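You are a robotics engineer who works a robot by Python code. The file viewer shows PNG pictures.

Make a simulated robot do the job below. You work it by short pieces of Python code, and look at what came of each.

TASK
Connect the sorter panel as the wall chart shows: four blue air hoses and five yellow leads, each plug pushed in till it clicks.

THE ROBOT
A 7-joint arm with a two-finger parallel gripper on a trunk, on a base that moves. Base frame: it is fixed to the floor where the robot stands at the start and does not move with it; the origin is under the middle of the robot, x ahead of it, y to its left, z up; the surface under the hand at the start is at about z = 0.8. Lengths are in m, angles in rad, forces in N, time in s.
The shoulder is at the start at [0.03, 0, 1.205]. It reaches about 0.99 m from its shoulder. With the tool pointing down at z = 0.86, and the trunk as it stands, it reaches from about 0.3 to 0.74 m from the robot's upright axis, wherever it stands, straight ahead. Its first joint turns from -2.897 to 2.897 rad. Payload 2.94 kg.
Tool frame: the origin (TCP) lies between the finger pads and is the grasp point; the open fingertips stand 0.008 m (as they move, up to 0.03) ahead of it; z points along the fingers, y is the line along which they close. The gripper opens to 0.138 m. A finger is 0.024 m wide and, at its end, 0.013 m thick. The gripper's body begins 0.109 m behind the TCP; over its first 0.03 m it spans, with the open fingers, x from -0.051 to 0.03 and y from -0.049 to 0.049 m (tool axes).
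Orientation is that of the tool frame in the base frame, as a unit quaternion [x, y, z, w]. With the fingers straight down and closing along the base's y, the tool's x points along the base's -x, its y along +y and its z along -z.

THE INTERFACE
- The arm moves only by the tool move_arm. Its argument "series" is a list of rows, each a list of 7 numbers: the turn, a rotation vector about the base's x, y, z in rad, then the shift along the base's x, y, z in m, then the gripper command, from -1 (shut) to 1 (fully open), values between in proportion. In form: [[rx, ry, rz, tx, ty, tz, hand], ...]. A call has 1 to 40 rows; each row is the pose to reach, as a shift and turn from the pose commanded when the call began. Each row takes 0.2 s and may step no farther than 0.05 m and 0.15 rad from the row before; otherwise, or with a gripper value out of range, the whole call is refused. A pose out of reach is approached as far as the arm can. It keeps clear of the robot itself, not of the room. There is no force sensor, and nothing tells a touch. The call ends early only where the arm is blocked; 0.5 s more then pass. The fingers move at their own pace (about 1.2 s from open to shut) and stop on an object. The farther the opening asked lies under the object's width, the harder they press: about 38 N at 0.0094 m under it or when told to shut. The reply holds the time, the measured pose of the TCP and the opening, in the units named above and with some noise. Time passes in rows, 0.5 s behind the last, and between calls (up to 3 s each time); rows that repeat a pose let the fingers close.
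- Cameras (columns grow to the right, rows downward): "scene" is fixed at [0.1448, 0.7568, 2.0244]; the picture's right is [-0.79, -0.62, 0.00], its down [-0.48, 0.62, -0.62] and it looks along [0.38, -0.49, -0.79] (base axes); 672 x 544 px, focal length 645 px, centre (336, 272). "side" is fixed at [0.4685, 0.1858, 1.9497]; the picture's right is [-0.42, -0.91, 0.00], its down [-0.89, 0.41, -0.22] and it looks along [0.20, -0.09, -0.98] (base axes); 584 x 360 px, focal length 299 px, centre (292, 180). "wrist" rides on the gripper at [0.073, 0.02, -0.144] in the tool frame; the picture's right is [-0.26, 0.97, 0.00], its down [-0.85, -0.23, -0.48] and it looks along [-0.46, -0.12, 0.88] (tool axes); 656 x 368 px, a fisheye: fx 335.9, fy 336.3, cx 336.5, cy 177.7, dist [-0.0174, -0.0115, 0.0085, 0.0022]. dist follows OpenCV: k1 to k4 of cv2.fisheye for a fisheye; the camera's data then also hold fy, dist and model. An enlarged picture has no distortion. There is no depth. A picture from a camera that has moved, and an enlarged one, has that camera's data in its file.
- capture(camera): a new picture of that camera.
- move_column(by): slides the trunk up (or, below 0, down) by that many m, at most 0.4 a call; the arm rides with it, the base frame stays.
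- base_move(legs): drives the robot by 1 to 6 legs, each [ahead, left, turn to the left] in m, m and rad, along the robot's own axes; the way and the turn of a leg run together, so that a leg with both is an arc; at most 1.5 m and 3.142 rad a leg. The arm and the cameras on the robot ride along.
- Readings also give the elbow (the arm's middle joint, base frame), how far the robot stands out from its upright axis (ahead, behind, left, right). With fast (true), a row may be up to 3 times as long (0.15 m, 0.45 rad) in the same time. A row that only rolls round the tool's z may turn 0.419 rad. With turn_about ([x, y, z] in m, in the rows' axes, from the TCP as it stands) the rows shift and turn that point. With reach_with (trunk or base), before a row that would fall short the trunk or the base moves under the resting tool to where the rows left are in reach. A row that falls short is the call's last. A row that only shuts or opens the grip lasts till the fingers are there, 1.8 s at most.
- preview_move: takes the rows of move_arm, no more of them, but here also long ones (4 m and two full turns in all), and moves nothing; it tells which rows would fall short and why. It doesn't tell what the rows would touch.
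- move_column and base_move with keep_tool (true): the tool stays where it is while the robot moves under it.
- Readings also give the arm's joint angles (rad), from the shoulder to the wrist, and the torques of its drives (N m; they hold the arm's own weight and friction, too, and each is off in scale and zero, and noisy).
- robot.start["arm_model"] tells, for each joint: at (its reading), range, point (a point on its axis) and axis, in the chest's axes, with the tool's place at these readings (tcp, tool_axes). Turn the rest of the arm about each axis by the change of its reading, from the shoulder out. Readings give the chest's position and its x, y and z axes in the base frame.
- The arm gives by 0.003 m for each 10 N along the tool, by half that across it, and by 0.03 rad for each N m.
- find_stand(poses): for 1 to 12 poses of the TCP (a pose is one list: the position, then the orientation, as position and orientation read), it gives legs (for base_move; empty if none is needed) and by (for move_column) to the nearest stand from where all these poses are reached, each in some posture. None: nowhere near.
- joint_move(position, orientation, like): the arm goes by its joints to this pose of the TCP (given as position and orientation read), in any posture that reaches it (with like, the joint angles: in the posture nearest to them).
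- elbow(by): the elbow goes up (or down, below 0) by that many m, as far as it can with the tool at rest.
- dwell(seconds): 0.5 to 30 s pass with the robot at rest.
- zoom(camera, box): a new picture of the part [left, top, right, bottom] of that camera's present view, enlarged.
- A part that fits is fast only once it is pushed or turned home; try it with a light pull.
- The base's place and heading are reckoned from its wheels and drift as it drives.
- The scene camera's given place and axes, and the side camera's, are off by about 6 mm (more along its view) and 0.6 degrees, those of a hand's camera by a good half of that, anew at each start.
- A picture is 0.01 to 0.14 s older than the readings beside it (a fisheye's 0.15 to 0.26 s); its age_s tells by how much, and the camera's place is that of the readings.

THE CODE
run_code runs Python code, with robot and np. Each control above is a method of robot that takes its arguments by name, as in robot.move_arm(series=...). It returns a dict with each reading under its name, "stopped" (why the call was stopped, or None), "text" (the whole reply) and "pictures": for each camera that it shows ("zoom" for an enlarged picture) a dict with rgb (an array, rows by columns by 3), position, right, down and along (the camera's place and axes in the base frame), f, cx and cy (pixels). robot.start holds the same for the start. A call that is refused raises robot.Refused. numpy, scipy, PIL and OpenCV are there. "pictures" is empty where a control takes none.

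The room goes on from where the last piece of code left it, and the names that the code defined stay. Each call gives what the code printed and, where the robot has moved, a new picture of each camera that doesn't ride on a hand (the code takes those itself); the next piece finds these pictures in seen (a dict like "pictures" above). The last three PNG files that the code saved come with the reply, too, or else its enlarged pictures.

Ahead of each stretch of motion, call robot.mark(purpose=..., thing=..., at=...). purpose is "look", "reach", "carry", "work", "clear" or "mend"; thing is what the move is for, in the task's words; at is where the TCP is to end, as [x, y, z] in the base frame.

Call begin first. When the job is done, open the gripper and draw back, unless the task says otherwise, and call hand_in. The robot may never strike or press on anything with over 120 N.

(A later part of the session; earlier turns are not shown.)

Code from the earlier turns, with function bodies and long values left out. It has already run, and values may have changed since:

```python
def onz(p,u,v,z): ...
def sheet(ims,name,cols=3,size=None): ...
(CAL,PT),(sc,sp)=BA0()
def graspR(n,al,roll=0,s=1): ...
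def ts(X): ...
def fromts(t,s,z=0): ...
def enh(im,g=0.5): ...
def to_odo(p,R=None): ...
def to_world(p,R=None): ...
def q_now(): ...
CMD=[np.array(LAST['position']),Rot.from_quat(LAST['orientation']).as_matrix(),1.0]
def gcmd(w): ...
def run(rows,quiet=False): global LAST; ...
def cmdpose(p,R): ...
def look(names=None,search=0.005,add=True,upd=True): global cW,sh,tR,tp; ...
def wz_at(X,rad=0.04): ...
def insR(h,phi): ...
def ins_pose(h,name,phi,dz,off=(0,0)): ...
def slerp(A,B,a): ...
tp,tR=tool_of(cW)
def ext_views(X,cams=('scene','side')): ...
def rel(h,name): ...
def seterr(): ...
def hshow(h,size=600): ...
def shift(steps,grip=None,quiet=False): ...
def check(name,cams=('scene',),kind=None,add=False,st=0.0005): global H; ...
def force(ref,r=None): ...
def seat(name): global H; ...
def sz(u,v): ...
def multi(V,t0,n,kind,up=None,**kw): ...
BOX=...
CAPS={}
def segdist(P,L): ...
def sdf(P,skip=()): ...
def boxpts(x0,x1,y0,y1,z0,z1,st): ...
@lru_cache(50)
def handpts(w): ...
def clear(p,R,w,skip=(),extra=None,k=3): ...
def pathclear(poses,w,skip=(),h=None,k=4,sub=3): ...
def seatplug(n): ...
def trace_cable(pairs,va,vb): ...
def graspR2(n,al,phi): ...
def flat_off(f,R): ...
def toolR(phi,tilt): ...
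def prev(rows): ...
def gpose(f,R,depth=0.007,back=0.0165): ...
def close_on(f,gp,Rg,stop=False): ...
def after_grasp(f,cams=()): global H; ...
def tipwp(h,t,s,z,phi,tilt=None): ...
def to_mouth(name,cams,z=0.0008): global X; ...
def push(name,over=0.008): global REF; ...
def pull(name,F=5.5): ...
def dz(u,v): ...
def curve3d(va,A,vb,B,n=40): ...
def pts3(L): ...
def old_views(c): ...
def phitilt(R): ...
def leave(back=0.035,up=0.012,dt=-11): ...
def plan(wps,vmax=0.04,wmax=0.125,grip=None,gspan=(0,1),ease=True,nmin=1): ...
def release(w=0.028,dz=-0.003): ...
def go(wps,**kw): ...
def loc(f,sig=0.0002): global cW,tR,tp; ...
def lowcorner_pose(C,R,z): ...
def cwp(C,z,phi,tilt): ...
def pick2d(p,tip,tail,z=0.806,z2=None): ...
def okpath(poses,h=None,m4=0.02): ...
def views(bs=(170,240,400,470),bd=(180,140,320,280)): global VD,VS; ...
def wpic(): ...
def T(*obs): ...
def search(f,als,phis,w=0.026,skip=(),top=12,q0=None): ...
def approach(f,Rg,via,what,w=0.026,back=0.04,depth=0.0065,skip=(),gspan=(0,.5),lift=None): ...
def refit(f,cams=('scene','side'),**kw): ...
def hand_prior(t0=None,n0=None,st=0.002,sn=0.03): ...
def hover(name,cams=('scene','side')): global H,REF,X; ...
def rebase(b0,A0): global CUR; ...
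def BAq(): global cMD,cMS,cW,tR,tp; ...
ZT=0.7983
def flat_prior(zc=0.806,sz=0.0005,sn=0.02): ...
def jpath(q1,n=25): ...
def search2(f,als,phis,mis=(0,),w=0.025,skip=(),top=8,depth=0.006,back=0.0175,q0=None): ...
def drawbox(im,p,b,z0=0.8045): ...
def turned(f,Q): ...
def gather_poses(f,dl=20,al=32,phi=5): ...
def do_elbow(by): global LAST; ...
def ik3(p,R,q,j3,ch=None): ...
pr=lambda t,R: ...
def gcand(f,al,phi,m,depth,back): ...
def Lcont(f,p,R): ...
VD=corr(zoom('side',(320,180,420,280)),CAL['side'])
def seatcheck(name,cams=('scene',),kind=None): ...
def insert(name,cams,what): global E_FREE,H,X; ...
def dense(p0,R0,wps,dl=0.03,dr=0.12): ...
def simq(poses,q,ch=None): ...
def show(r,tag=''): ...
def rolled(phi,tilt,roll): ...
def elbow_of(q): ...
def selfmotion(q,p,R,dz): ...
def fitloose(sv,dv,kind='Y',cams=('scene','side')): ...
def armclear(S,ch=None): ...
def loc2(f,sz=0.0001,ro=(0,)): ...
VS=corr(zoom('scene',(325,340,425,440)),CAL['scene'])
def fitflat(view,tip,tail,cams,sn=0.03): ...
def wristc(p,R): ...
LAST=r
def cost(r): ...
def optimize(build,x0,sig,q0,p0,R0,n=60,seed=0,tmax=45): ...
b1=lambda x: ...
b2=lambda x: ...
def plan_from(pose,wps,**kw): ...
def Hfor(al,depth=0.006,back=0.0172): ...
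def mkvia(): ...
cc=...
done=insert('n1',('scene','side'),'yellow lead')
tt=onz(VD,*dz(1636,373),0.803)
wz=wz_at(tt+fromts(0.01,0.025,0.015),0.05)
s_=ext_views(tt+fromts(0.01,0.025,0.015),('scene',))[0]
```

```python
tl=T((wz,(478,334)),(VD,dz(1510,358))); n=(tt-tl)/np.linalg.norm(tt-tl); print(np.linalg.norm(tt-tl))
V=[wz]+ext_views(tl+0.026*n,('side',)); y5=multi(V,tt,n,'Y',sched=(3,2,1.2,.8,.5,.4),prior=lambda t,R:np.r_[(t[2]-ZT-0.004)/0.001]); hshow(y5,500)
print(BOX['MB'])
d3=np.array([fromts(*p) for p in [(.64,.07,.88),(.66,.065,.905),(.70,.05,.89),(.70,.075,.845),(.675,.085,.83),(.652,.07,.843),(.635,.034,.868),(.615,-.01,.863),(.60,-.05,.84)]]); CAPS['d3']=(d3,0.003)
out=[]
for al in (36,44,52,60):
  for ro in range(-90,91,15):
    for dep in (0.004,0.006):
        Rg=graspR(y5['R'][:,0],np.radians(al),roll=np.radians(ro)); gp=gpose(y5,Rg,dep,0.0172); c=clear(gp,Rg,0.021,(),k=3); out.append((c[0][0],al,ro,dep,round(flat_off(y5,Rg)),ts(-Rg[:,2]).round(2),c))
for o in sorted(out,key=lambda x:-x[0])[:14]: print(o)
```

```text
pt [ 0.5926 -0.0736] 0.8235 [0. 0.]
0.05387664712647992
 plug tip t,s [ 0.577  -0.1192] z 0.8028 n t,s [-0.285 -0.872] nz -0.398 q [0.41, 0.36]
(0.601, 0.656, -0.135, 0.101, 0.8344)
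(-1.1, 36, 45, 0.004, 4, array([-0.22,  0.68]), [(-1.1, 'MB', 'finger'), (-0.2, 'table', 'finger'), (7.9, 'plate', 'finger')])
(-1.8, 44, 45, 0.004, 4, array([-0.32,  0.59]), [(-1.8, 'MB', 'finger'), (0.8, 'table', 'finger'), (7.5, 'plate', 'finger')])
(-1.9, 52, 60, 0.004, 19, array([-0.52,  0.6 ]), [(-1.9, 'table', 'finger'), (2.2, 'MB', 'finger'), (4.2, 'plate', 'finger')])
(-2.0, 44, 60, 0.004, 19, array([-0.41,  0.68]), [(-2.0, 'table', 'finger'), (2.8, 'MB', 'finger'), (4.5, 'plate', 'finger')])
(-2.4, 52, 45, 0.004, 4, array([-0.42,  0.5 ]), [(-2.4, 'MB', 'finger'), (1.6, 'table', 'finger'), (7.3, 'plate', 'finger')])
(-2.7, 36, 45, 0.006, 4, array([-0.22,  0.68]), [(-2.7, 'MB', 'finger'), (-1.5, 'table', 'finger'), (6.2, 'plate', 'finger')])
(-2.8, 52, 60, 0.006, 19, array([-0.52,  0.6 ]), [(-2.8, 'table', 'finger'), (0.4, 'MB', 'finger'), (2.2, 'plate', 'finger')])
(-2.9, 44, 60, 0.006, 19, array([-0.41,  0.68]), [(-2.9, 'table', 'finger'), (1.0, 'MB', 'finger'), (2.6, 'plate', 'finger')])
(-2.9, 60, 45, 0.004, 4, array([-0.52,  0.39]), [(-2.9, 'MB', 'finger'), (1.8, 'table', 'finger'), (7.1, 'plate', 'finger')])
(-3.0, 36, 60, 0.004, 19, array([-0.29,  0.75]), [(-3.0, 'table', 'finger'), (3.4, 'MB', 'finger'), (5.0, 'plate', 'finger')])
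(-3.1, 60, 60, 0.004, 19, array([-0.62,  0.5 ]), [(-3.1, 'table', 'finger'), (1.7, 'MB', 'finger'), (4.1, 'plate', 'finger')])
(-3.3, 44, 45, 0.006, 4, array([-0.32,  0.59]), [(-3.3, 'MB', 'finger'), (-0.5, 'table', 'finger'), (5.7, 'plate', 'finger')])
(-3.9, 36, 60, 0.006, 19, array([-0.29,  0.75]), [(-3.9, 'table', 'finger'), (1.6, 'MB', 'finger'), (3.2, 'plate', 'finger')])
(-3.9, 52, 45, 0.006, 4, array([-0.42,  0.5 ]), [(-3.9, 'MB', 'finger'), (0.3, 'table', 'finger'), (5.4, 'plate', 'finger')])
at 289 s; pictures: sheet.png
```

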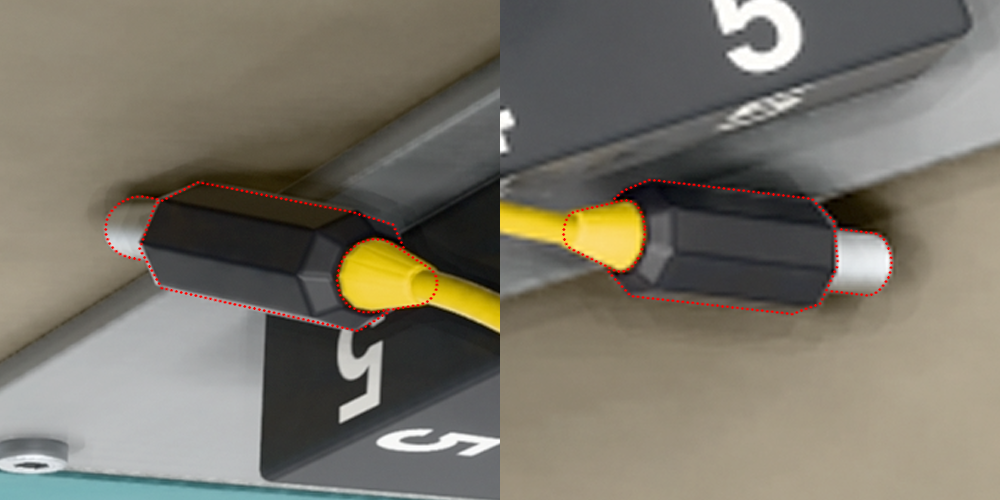

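```python
out=[]
for al in (36,44,52,60):
  for ro in range(44,66,3):
    for dep in (0.003,0.004,0.005):
      for bk in (0.0160,0.018,0.020):
        Rg=graspR(y5['R'][:,0],np.radians(al),roll=np.radians(ro)); gp=gpose(y5,Rg,dep,bk); c=clear(gp,Rg,0.019,(),k=3); out.append((c[0][0],al,ro,dep,bk,round(flat_off(y5,Rg)),ts(-Rg[:,2]).round(2),c))
for dep in (0.003,0.004,0.005):
    for o in sorted([o for o in out if o[3]==dep],key=lambda x:-x[0])[:6]: print(o)
P_,r_,N_=handpts(0.020); m=(N_=='finger')&(P_[:,1]>0)&(P_[:,2]>0.01); print((P_[m]*1000).round(1)[:60])
```

```text
(1.4, 52, 56, 0.003, 0.02, 15, array([-0.5 ,  0.57]), [(1.4, 'MB', 'finger'), (1.8, 'table', 'finger'), (6.1, 'plate', 'finger')])
(1.0, 44, 53, 0.003, 0.02, 12, array([-0.37,  0.64]), [(1.0, 'MB', 'finger'), (1.5, 'table', 'finger'), (6.6, 'plate', 'finger')])
(1.0, 44, 56, 0.003, 0.02, 15, array([-0.39,  0.66]), [(1.0, 'table', 'finger'), (1.9, 'MB', 'finger'), (6.0, 'plate', 'finger')])
(1.0, 52, 53, 0.003, 0.018, 12, array([-0.48,  0.55]), [(1.0, 'MB', 'finger'), (1.6, 'table', 'finger'), (6.6, 'plate', 'finger')])
(1.0, 52, 56, 0.003, 0.018, 15, array([-0.5 ,  0.57]), [(1.0, 'table', 'finger'), (1.9, 'MB', 'finger'), (6.0, 'plate', 'finger')])
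(0.8, 36, 50, 0.003, 0.02, 9, array([-0.24,  0.7 ]), [(0.8, 'MB', 'finger'), (1.2, 'table', 'finger'), (7.2, 'plate', 'finger')])
(0.5, 44, 56, 0.004, 0.02, 15, array([-0.39,  0.66]), [(0.5, 'table', 'finger'), (1.1, 'MB', 'finger'), (5.0, 'plate', 'finger')])
(0.5, 52, 56, 0.004, 0.018, 15, array([-0.5 ,  0.57]), [(0.5, 'table', 'finger'), (1.1, 'MB', 'finger'), (5.0, 'plate', 'finger')])
(0.5, 52, 56, 0.004, 0.02, 15, array([-0.5 ,  0.57]), [(0.5, 'MB', 'finger'), (1.3, 'table', 'finger'), (5.1, 'plate', 'finger')])
(0.3, 52, 59, 0.004, 0.02, 18, array([-0.52,  0.59]), [(0.3, 'table', 'finger'), (1.4, 'MB', 'finger'), (4.7, 'plate', 'finger')])
(0.2, 44, 53, 0.004, 0.018, 12, array([-0.37,  0.64]), [(0.2, 'table', 'finger'), (0.8, 'MB', 'finger'), (5.7, 'plate', 'finger')])
(0.2, 44, 53, 0.004, 0.02, 12, array([-0.37,  0.64]), [(0.2, 'MB', 'finger'), (1.0, 'table', 'finger'), (5.6, 'plate', 'finger')])
(-0.0, 44, 56, 0.005, 0.02, 15, array([-0.39,  0.66]), [(-0.0, 'table', 'finger'), (0.2, 'MB', 'finger'), (4.1, 'plate', 'finger')])
(-0.0, 52, 56, 0.005, 0.018, 15, array([-0.5 ,  0.57]), [(-0.0, 'table', 'finger'), (0.2, 'MB', 'finger'), (4.0, 'plate', 'finger')])
(-0.1, 52, 59, 0.005, 0.02, 18, array([-0.52,  0.59]), [(-0.1, 'table', 'finger'), (0.5, 'MB', 'finger'), (3.7, 'plate', 'finger')])
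(-0.4, 44, 53, 0.005, 0.018, 12, array([-0.37,  0.64]), [(-0.4, 'table', 'finger'), (-0.1, 'MB', 'finger'), (4.7, 'plate', 'finger')])
(-0.4, 44, 59, 0.005, 0.02, 18, array([-0.41,  0.68]), [(-0.4, 'table', 'finger'), (1.1, 'MB', 'finger'), (3.5, 'plate', 'finger')])
(-0.4, 52, 53, 0.005, 0.016, 12, array([-0.48,  0.55]), [(-0.4, 'table', 'finger'), (-0.1, 'MB', 'finger'), (4.6, 'plate', 'finger')])
[[-11.   12.1  15.6]
 [-11.   12.1  22.6]
 [-11.   12.1  29.5]
 [-11.   17.6  15.6]
 [-11.   17.6  22.6]
 [-11.   17.6  29.5]
 [-11.   23.1  15.6]
 [-11.   23.1  22.6]
 [-11.   23.1  29.5]
 [ -5.5  12.1  15.6]
 [ -5.5  12.1  22.6]
 [ -5.5  12.1  29.5]
 [ -5.5  17.6  29.5]
 [ -5.5  23.1  15.6]
 [ -5.5  23.1  22.6]
 [ -5.5  23.1  29.5]
 [  0.   12.1  15.6]
 [  0.   12.1  22.6]
 [  0.   12.1  29.5]
 [  0.   17.6  29.5]
 [  0.   23.1  15.6]
 [  0.   23.1  22.6]
 [  0.   23.1  29.5]
 [  5.5  12.1  15.6]
 [  5.5  12.1  22.6]
 [  5.5  12.1  29.5]
 [  5.5  17.6  29.5]
 [  5.5  23.1  15.6]
 [  5.5  23.1  22.6]
 [  5.5  23.1  29.5]
 [ 11.   12.1  15.6]
 [ 11.   12.1  22.6]
 [ 11.   12.1  29.5]
 [ 11.   17.6  15.6]
 [ 11.   17.6  22.6]
 [ 11.   17.6  29.5]
 [ 11.   23.1  15.6]
 [ 11.   23.1  22.6]
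 [ 11.   23.1  29.5]]
at 289 s; pictures: none, as the robot has not moved
```

```python
Rg=graspR(y5['R'][:,0],np.radians(48),roll=np.radians(54)); print(ts(Rg[:,0]),ts(-Rg[:,2]))
gp=gpose(y5,Rg,0.004,0.019); print(clear(gp,Rg,0.0195))
def mkvia(): return [leave(back=0.04,up=0.012,dt=-8),(fromts(0.545,0.0,0.895),slerp(tR,Rg,0.6))]
rows,poses=plan(mkvia()+[(gp-0.03*Rg[:,2],Rg)]); ok=okpath(poses+[(gp,Rg)]); pathclear(poses,0.024,('Pn1',))
if ok:
    release(0.025,dz=-0.003); rows,poses=plan(mkvia()+[(gp-0.03*Rg[:,2],Rg)],grip=gcmd(0.0195),gspan=(0.5,0.55))
    robot.mark(purpose='reach',thing='second plug of the lead in socket 1',at=list(map(float,to_odo(gp))))
    run(rows); look(add=False); wpic(); g=refit(y5,prior=lambda t,R:np.r_[(t[2]-ZT-0.0042)/0.0005]); hshow(g,600); g2=loc2(g,ro=(-15,0,15))
```

```text
[-0.7747 -0.629 ] [-0.4351  0.6045]
[(0.5, 'MB', 'finger'), (0.8, 'table', 'finger'), (5.4, 'plate', 'finger')]
 rows 15 end J [-0.89  1.35 -0.83  1.95  0.93 -0.05 -0.99] margin [1.89 0.71 1.69 0.43 1.84 1.53 2.01] err 0.0 max step 0.12
 clear [(3.9, 'd3', 'finger', 0), (7.8, 'MB', 'finger', 0), (11.7, 'Pn2', 'finger', 0), (19.0, 'table', 'finger', 13)]
t 293.2 rows 14 err mm [ 1.7 -0.3  2.8] rot [ 0.005 -0.008  0.004] w 0.0195 J [-0.96  1.3  -0.86  2.02  0.88 -0.03 -0.93] tau [0.92, -14.65, -7.95, 0.54, -0.06, -0.9, -0.05] chest z 1.2059
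shot 108 LAMP(1.5,-0.0) n3(-0.2,-0.5)
 pnp [ 0.3  0.5 -1.4  1.9  0.5  4.2] cost 6.9 true-cmd [0.9 1.8 2.7] [ 9.7 -9.3  0.9]
 moved [ 0.   0.1 -0.1] n [-0.002 -0.001  0.005] [0.58, 0.06, 0.33]
 seen minus known [ 0.  0. -0.] [0.59] flat 3
at 293 s; pictures: scene, side, w.png, sheet.png
```

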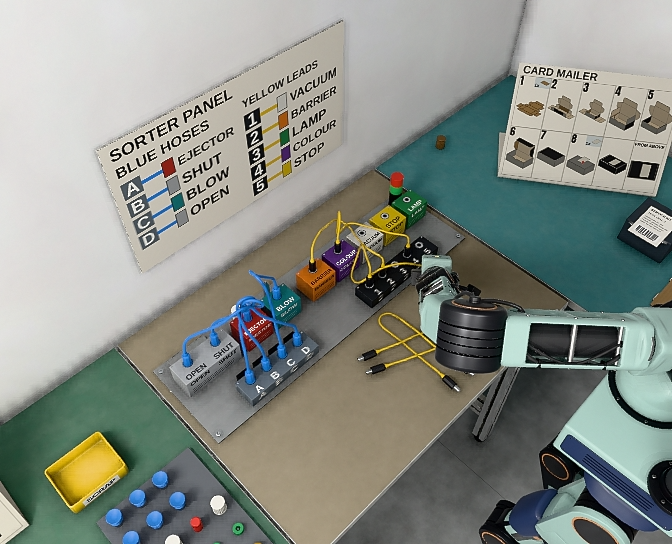

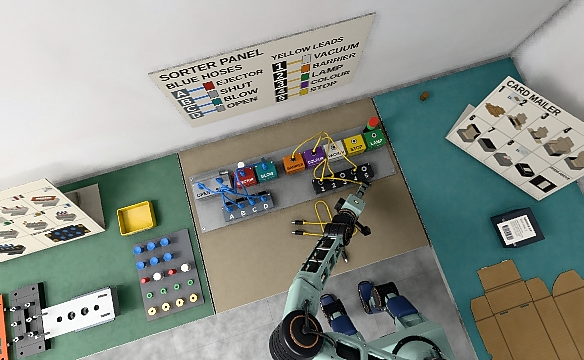

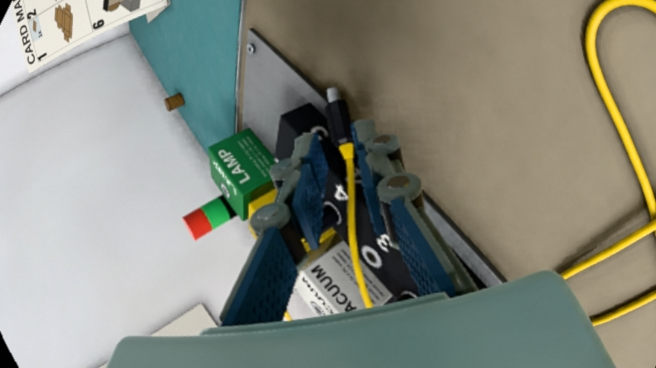

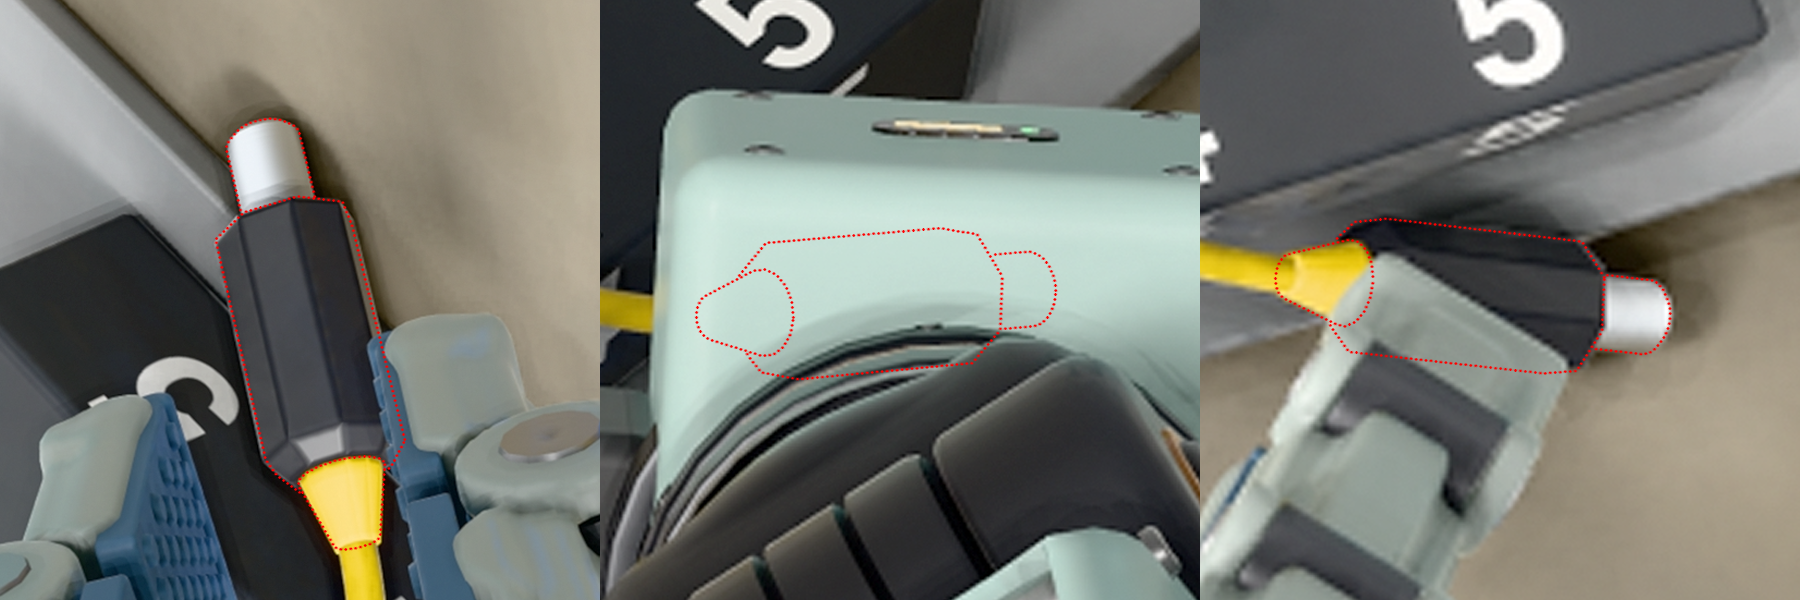

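```python
Rg=graspR(g['R'][:,0],np.radians(48),roll=np.radians(53)); gp=gpose(g,Rg,0.004,0.019); print(clear(gp,Rg,0.0195))
rows,poses=plan([cmdpose(gp,Rg)],vmax=0.014); ok=okpath(poses); REF=LAST
if ok:
    run(rows); force(REF); look(add=False); print('now',clear(tp,tR,0.0195)); g3=refit(g,cams=('side',),prior=lambda t,R:np.r_[(t[2]-ZT-0.0042)/0.0005]); hshow(g3,600)
    print('in tool',(tR.T@(g3['tip']-0.034*g3['R'][:,0]-tp)*1000).round(1),(tR.T@g3['R'][:,0]).round(3))
```

```text
[(0.1, 'MB', 'finger'), (0.7, 'table', 'finger'), (5.4, 'plate', 'finger')]
 rows 5 end J [-0.89  1.37 -0.85  1.93  0.87 -0.01 -0.94] margin [1.9  0.69 1.69 0.57 1.97 2.   2.06] err 0.0 max step 0.03
t 294.3 rows 5 err mm [1.  0.6 1.3] rot [ 0.006 -0.009 -0.003] w 0.0195 J [-0.89  1.36 -0.84  1.94  0.87 -0.02 -0.94] tau [1.05, -15.6, -8.32, 0.95, -0.07, -0.9, -0.07] chest z 1.206
 force on hand t,s,z [ 1.4 -0.7 -2.2]
shot 109 n3(0.9,-2.4)
 pnp [ 1.6  1.2 -0.5 -1.1  1.1 -0.3] cost 4.4 true-cmd [1.9 3.5 1.6] [ 5.8 -7.4 -0.9]
now [(-0.6, 'MB', 'finger'), (-0.4, 'table', 'finger'), (4.2, 'plate', 'finger')]
 moved [ 1.4  0.5 -0.6] n [ 0.018 -0.002 -0.014] [0.67, 0.06]
in tool [-6.5 -0.1 29.4] [0.725 0.005 0.689]
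at 294 s; pictures: scene, side, sheet.png
```

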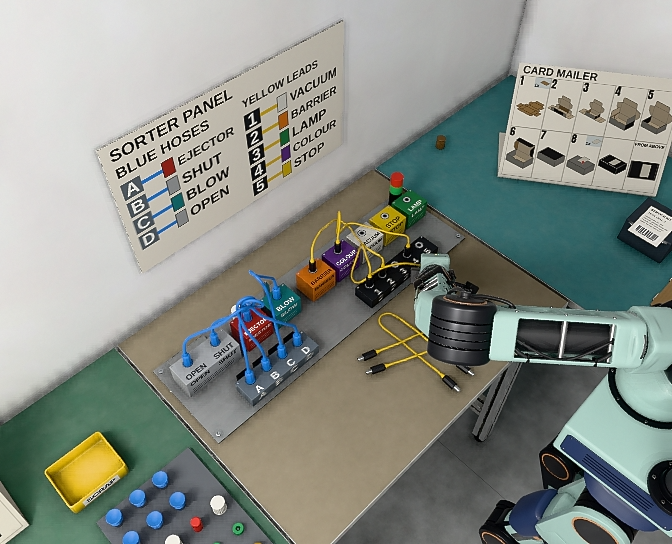

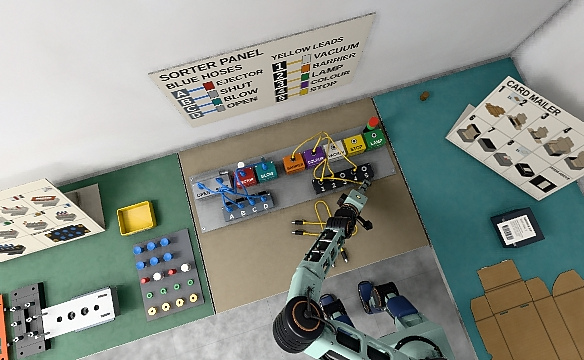

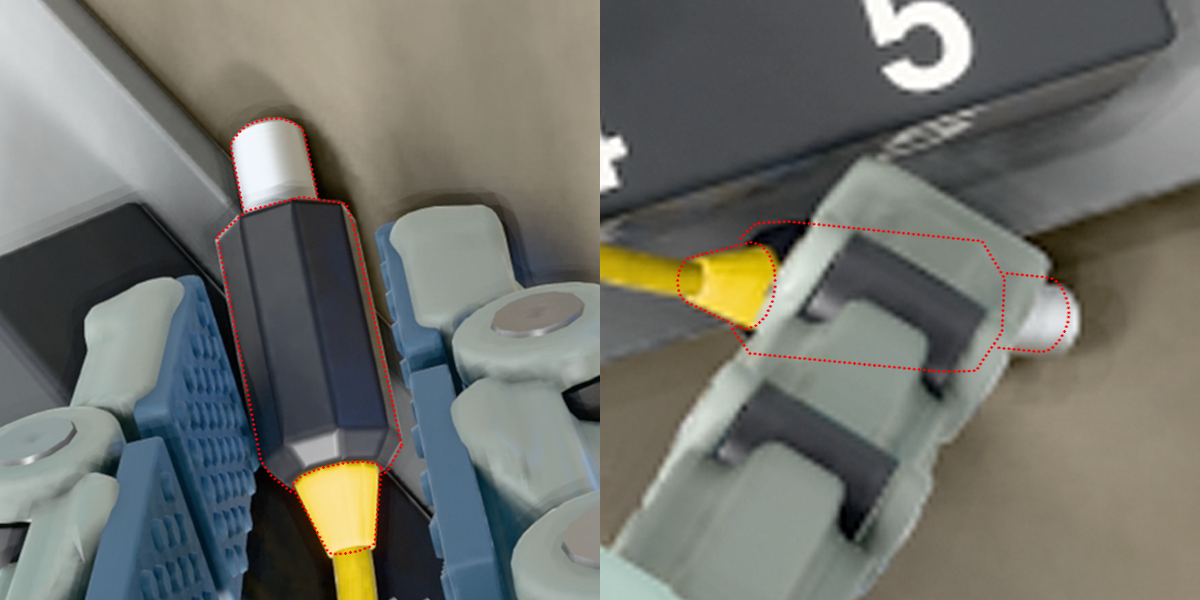

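```python
run([[0,0,0,0,0,0,-1.0]]); H=after_grasp(g3); hshow(H,500)
pc,Rc=to_world(CMD[0],CMD[1])
for pe in (-55,-70):
    R1=slerp(tR,insR(H,-45),0.3)
    wps=[(fromts(0.566,-0.105,0.85)-R1@H['tip'],R1),tipwp(H,0.60,-0.05,0.95,-45,22),tipwp(H,0.675,-0.03,0.99,pe,38),tipwp(H,0.742,-0.066,0.94,pe),cmdpose(*ins_pose(H,'VACUUM',pe,0.014,off=(0,-0.048)))]
    rows,poses=plan(wps); r=simq(poses+[ins_pose(H,'VACUUM',pe,-0.013)],q_now()); show(r,str(pe)); pathclear(poses,0.016,('table','d3'),H,k=6); print(clear(*ins_pose(H,'VACUUM',pe,-0.013),0.026,k=5))
```

```text
t 295.0 rows 1 err mm [0.9 0.4 1.6] rot [ 0.005 -0.01   0.006] w 0.0163 J [-0.88  1.35 -0.83  1.95  0.86 -0.04 -0.94] tau [1.24, -14.57, -9.01, 0.5, 0.01, -0.75, 0.06] chest z 1.2059
shot 110 n3(0.5,-0.6)
 pnp [ 0.5  0.2 -0.1 -0.2  0.4 -0.1] cost 0.3 true-cmd [1.8 2.  1.8] [ 1.5 -8.5  6.6]
 before closing: grip point [-4.3  0.9 31.3] n [0.728 0.012 0.686]
 expected tip [17.53  1.1  51.92] 46.7
 hand: tip [18.21  1.25 52.12] alpha 48.1 ny 0.007 q [0.42] front gap 6.1 low depth 4.1
-55 q [ 0.75  1.34  0.72  1.16  0.24  0.67 -1.71] minm 0.39 J4 err 0.0 step 0.22 travel 9.6
 clear [(2.2, 'MB', 'finger', 0), (2.2, 'plate', 'plug', 0), (12.6, 'STOP', 'plug', 17), (18.6, 'VACUUM', 'plug', 17), (27.2, 'd2', 'finger', 17), (43.1, 'Pn4', 'plug', 1)]
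[(-9.3, 'd2', 'knuckle'), (6.8, 'VACUUM', 'finger'), (12.8, 'd1', 'finger'), (21.2, 'STOP', 'finger'), (37.6, 'COLOUR', 'finger')]
-70 q [ 0.61  1.49  0.7   0.71  0.15  1.11 -1.79] minm 0.39 J4 err 0.0 step 0.23 travel 11.0
 clear [(2.2, 'MB', 'finger', 0), (2.3, 'plate', 'plug', 0), (12.6, 'STOP', 'plug', 18), (18.6, 'VACUUM', 'plug', 18), (29.9, 'd2', 'finger', 18), (43.1, 'Pn4', 'plug', 1)]
[(-7.0, 'd2', 'knuckle'), (6.8, 'VACUUM', 'finger'), (18.8, 'd1', 'finger'), (23.4, 'STOP', 'finger'), (42.0, 'COLOUR', 'finger')]
at 295 s; pictures: scene, side, sheet.png
```

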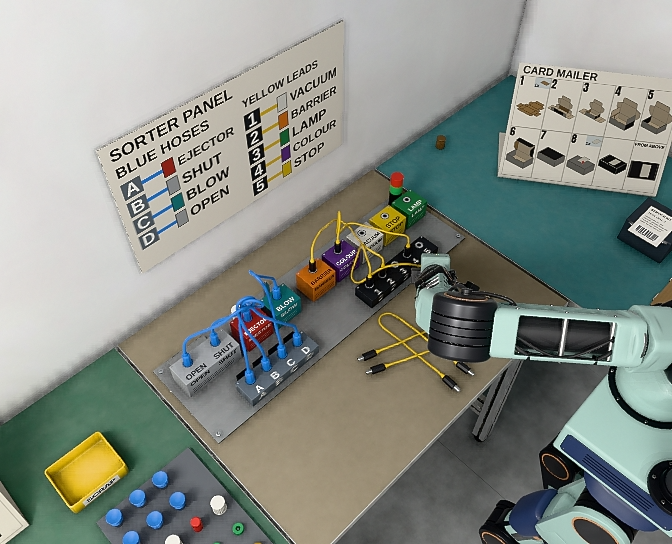

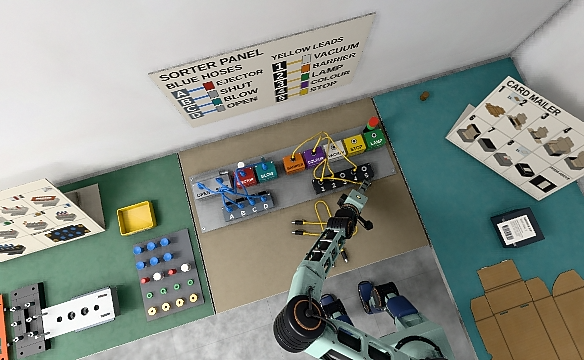

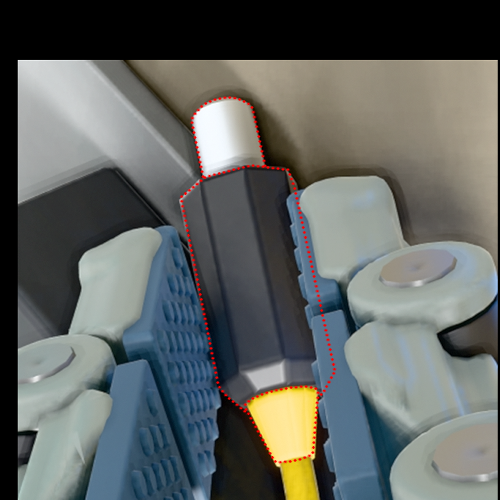

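```python
pe=-62
wps=[(fromts(0.566,-0.105,0.85)-R1@H['tip'],R1),tipwp(H,0.60,-0.05,0.95,-45,22),tipwp(H,0.675,-0.035,0.985,pe,38),tipwp(H,0.742,-0.07,0.94,pe),cmdpose(*ins_pose(H,'VACUUM',pe,0.014,off=(0,-0.048)))]
rows,poses=plan(wps,vmax=0.035); ok=okpath(poses)
if ok and prev(rows):
    REF0=LAST
    robot.mark(purpose='carry',thing='second plug of lead 1 to socket VACUUM',at=list(map(float,to_odo(wps[-1][0]))))
    run(rows); hover('VACUUM'); views((305,180,455,310),(295,110,395,200))
```

```text
rows 19 end J [ 0.73  1.39  0.69  0.88  0.19  0.99 -1.74] margin [2.06 0.67 1.8  0.39 2.05 1.   1.27] err 0.0 max step 0.22
 preview: every row is in reach
t 299.1 rows 19 err mm [1.7 0.6 2.4] rot [ 0.009 -0.002 -0.001] w 0.016 J [ 0.72  1.38  0.67  0.87  0.22  1.   -1.74] tau [1.61, -23.09, 4.42, -3.85, 1.0, 0.26, 0.03] chest z 1.2068
shot 111 VACUUM(-0.1,-3.8) STOP(-0.0,-2.5) LAMP(-0.1,-1.2)
 pnp [ 1.6  1.1 -0.8 -0.4  1.   0.1] cost 5.1 true-cmd [0.9 0.2 2.4] [ 8.  -1.4 -0.5]
 hand: tip [18.16  1.3  52.99] alpha 48.1 ny 0.008 q [0.38, 0.25, 0.19] front gap 6.6 low depth 3.4
 tip-socket t,s [ -0.58 -49.1 ] z 14.12 axis [-0.009  0.006]
at 299 s; pictures: scene, side, w.png, sheet.png, views.png
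```

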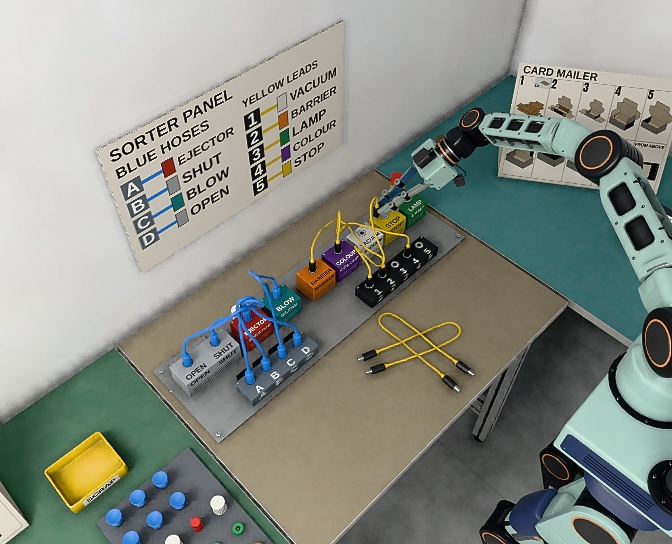

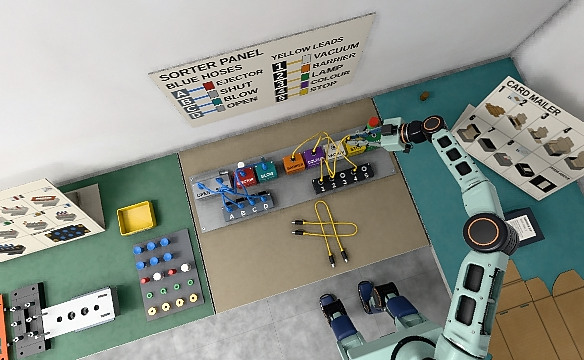

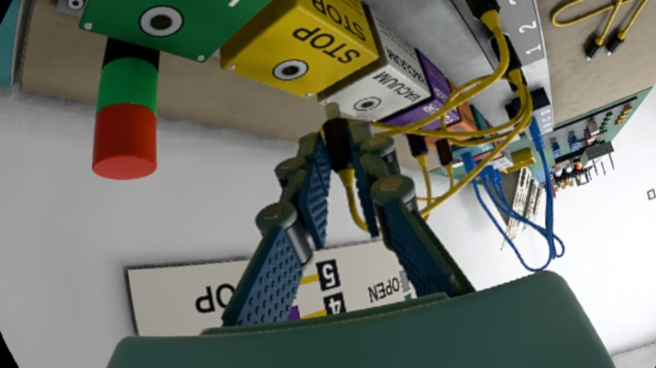

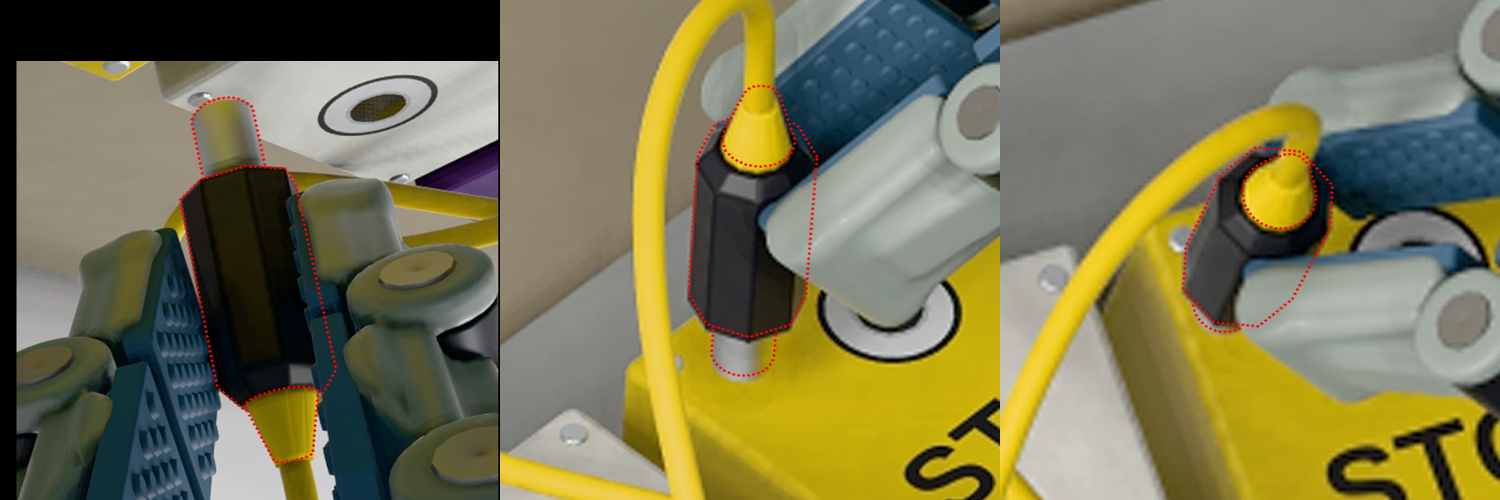

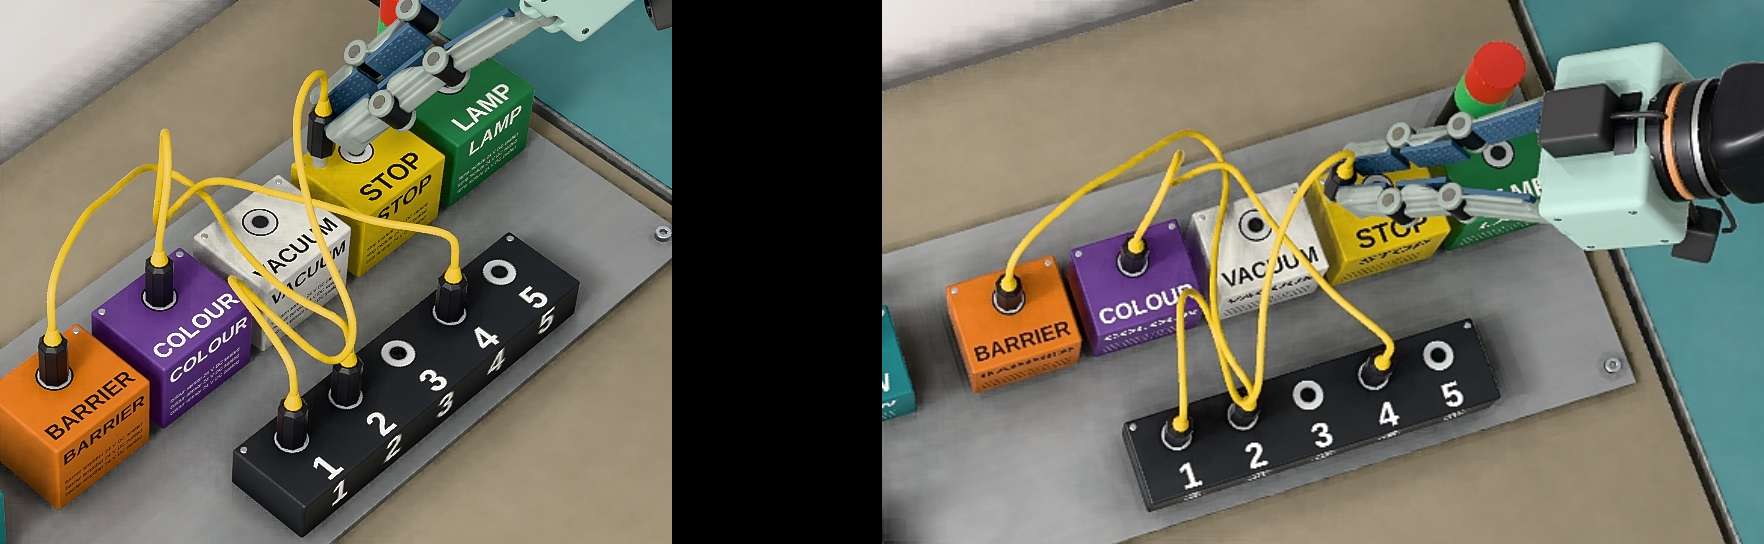

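```python
wps=[cmdpose(*ins_pose(H,'VACUUM',pe,0.008,off=(0,-0.03))),cmdpose(*ins_pose(H,'VACUUM',pe,0.006))]
rows,poses=plan(wps,vmax=0.016); ok=okpath(poses); REF=LAST
robot.mark(purpose='carry',thing='second plug of lead 1 to socket VACUUM',at=list(map(float,to_odo(wps[-1][0]))))
run(rows); force(REF); hover('VACUUM'); views((325,190,425,280),(305,115,385,185))
```

```text
rows 6 end J [ 0.7   1.35  0.68  1.02  0.22  0.86 -1.75] margin [2.14 0.68 1.88 0.87 2.64 1.03 1.24] err 0.0 max step 0.04
t 300.8 rows 6 err mm [1.9 0.1 2.8] rot [0.009 0.003 0.   ] w 0.016 J [ 0.7   1.35  0.69  1.01  0.22  0.87 -1.74] tau [0.46, -21.53, 5.39, -4.14, 0.93, 0.37, 0.0] chest z 1.2068
 force on hand t,s,z [-0.7 -1.4  0.7]
shot 112 VACUUM(-0.1,-2.0) STOP(-0.1,-1.7)
 pnp [ 1.   0.4  0.8 -0.   0.7 -0.1] cost 2.0 true-cmd [1.5 0.5 1.5] [7.5 1.1 1.2]
 hand: tip [18.51  1.33 52.18] alpha 48.6 ny 0.001 q [0.33, 0.15, 0.26] front gap 6.2 low depth 3.9
 tip-socket t,s [-0.03 -0.37] z 5.3 axis [ 0.    -0.012]
at 301 s; pictures: scene, side, w.png, sheet.png, views.png
```

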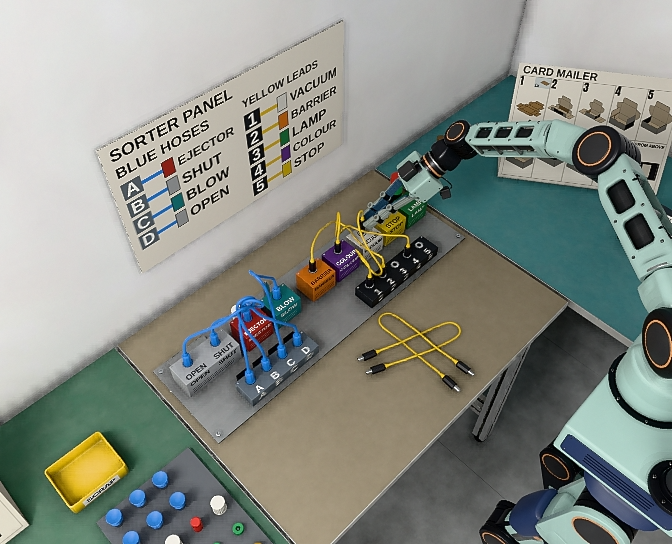

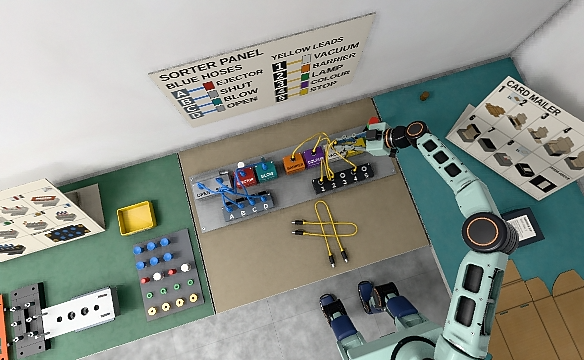

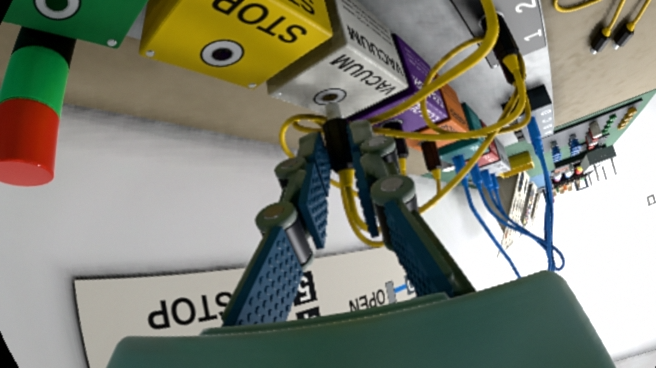

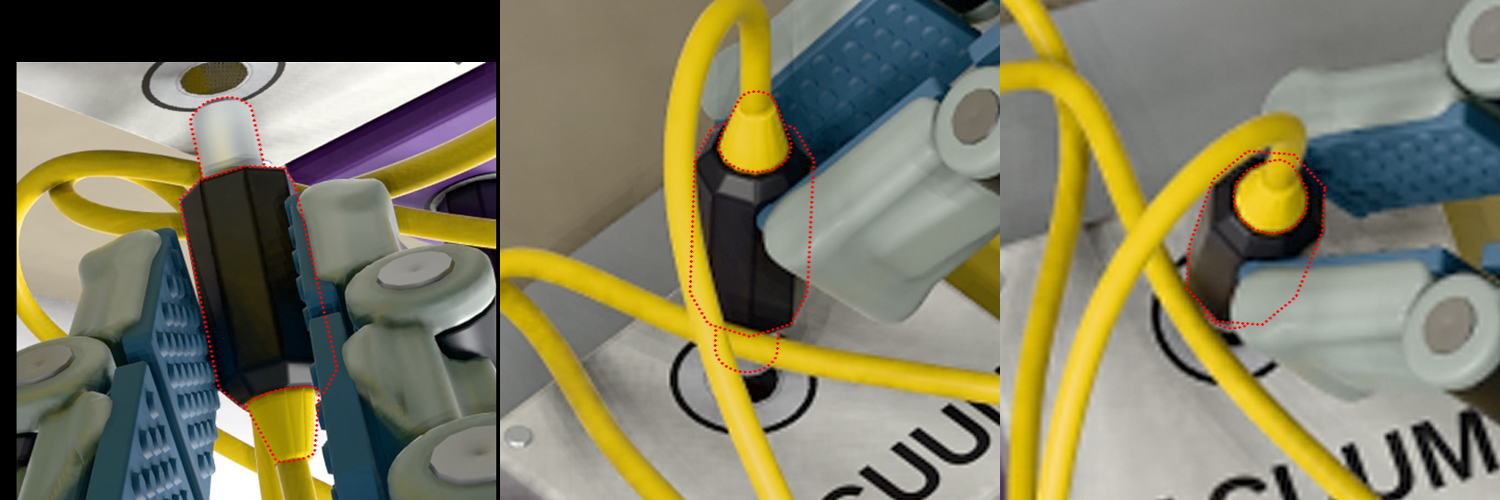

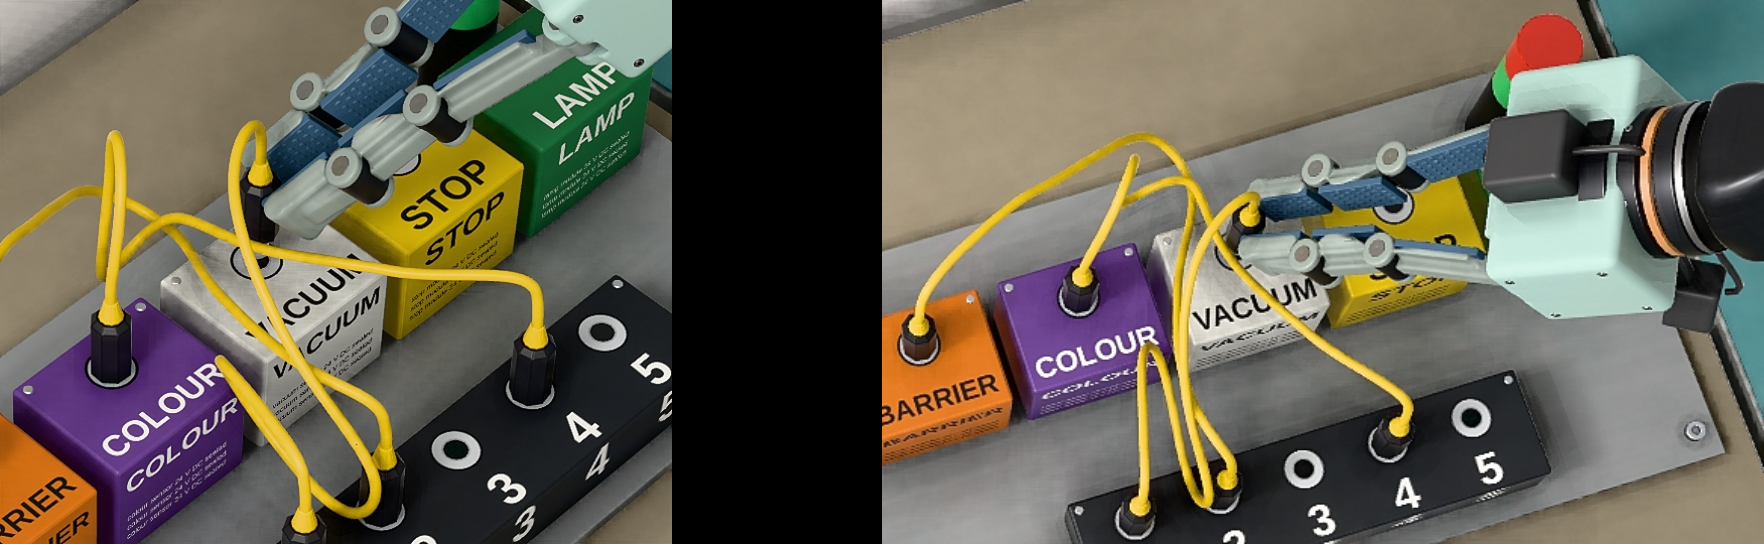

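```python
cc=curve3d(VS,[(165,217),(195,224),(230,236),(270,249),(320,260),(380,271),(450,275)],VD,[dz(*p) for p in [(1185,183),(1200,200),(1213,232),(1235,263),(1270,297),(1310,333),(1360,362)]]); 
tipw=tp+tR@H['tip']
for p in cc[1:12]: d=p-tipw; print((ts(d)*1000).round(1),'r',round(np.linalg.norm(d[:2])*1000,1),'above shoulder',round((d[2]-0.013)*1000,1))
```

```text
[30.6 11.6] r 32.7 above shoulder -10.7
[21.4 11.1] r 24.1 above shoulder -6.7
[ 9.7 12.5] r 15.8 above shoulder -0.4
[ 0.9 12. ] r 12.1 above shoulder 2.8
[-8.6  9.8] r 13.1 above shoulder 4.4
[-15.4   7.3] r 17.1 above shoulder 5.0
[-23.8   3.7] r 24.1 above shoulder 5.8
[-30.7   0.3] r 30.7 above shoulder 6.5
[-38.7  -3.5] r 38.9 above shoulder 7.2
[-45.3  -6.6] r 45.7 above shoulder 7.9
[-53.5 -10.6] r 54.6 above shoulder 9.4
at 301 s; pictures: none, as the robot has not moved
```

```python
done=insert('VACUUM',('scene','side'),'yellow lead')
if done: seatplug('VACUUM')
views((325,190,425,280),(305,115,385,185))
```

```text
t 301.5 rows 2 err mm [ 0.8 -1.   2.1] rot [0.008 0.002 0.002] w 0.016 J [ 0.7   1.36  0.69  1.01  0.22  0.87 -1.75] tau [0.79, -21.73, 5.53, -4.13, 1.04, 0.44, -0.04] chest z 1.2068
shot 113 STOP(-1.2,-2.0) LAMP(-1.4,-0.2)
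 pnp [ 1.3  1.7 -0.7  0.2  0.9 -0.7] cost 4.8 true-cmd [0.5 1.3 2.4] [6.1 0.3 1.9]
 hand: tip [18.47  1.36 52.38] alpha 48.5 ny 0.002 q [0.33, 0.16, 0.26] front gap 6.4 low depth 3.8
 tip-socket t,s [-1.06  0.8 ] z 1.55 axis [ 0.001 -0.011]
t 303.1 rows 7 err mm [-0.3  0.2 11.7] rot [ 0.019 -0.01   0.002] w 0.016 J [ 0.7   1.4   0.69  0.97  0.22  0.87 -1.77] tau [-0.26, -14.14, 1.03, -1.95, -0.81, -0.64, -0.04] chest z 1.2073
 force on hand t,s,z [-3.  -1.3 13.7]
shot 114 STOP(0.5,-1.9) LAMP(0.4,-0.4)
 pnp [ 2.2  0.7 -1.2  0.1  0.7 -0.1] cost 6.0 true-cmd [ 0.2  0.7 11.3] [14.8 -9.   1.8]
 tip-socket t,s [ 0.17 -0.17] z -11.93 axis [ 0.009 -0.001]
NOT YET
at 303 s; pictures: scene, side, sheet.png, views.png
```

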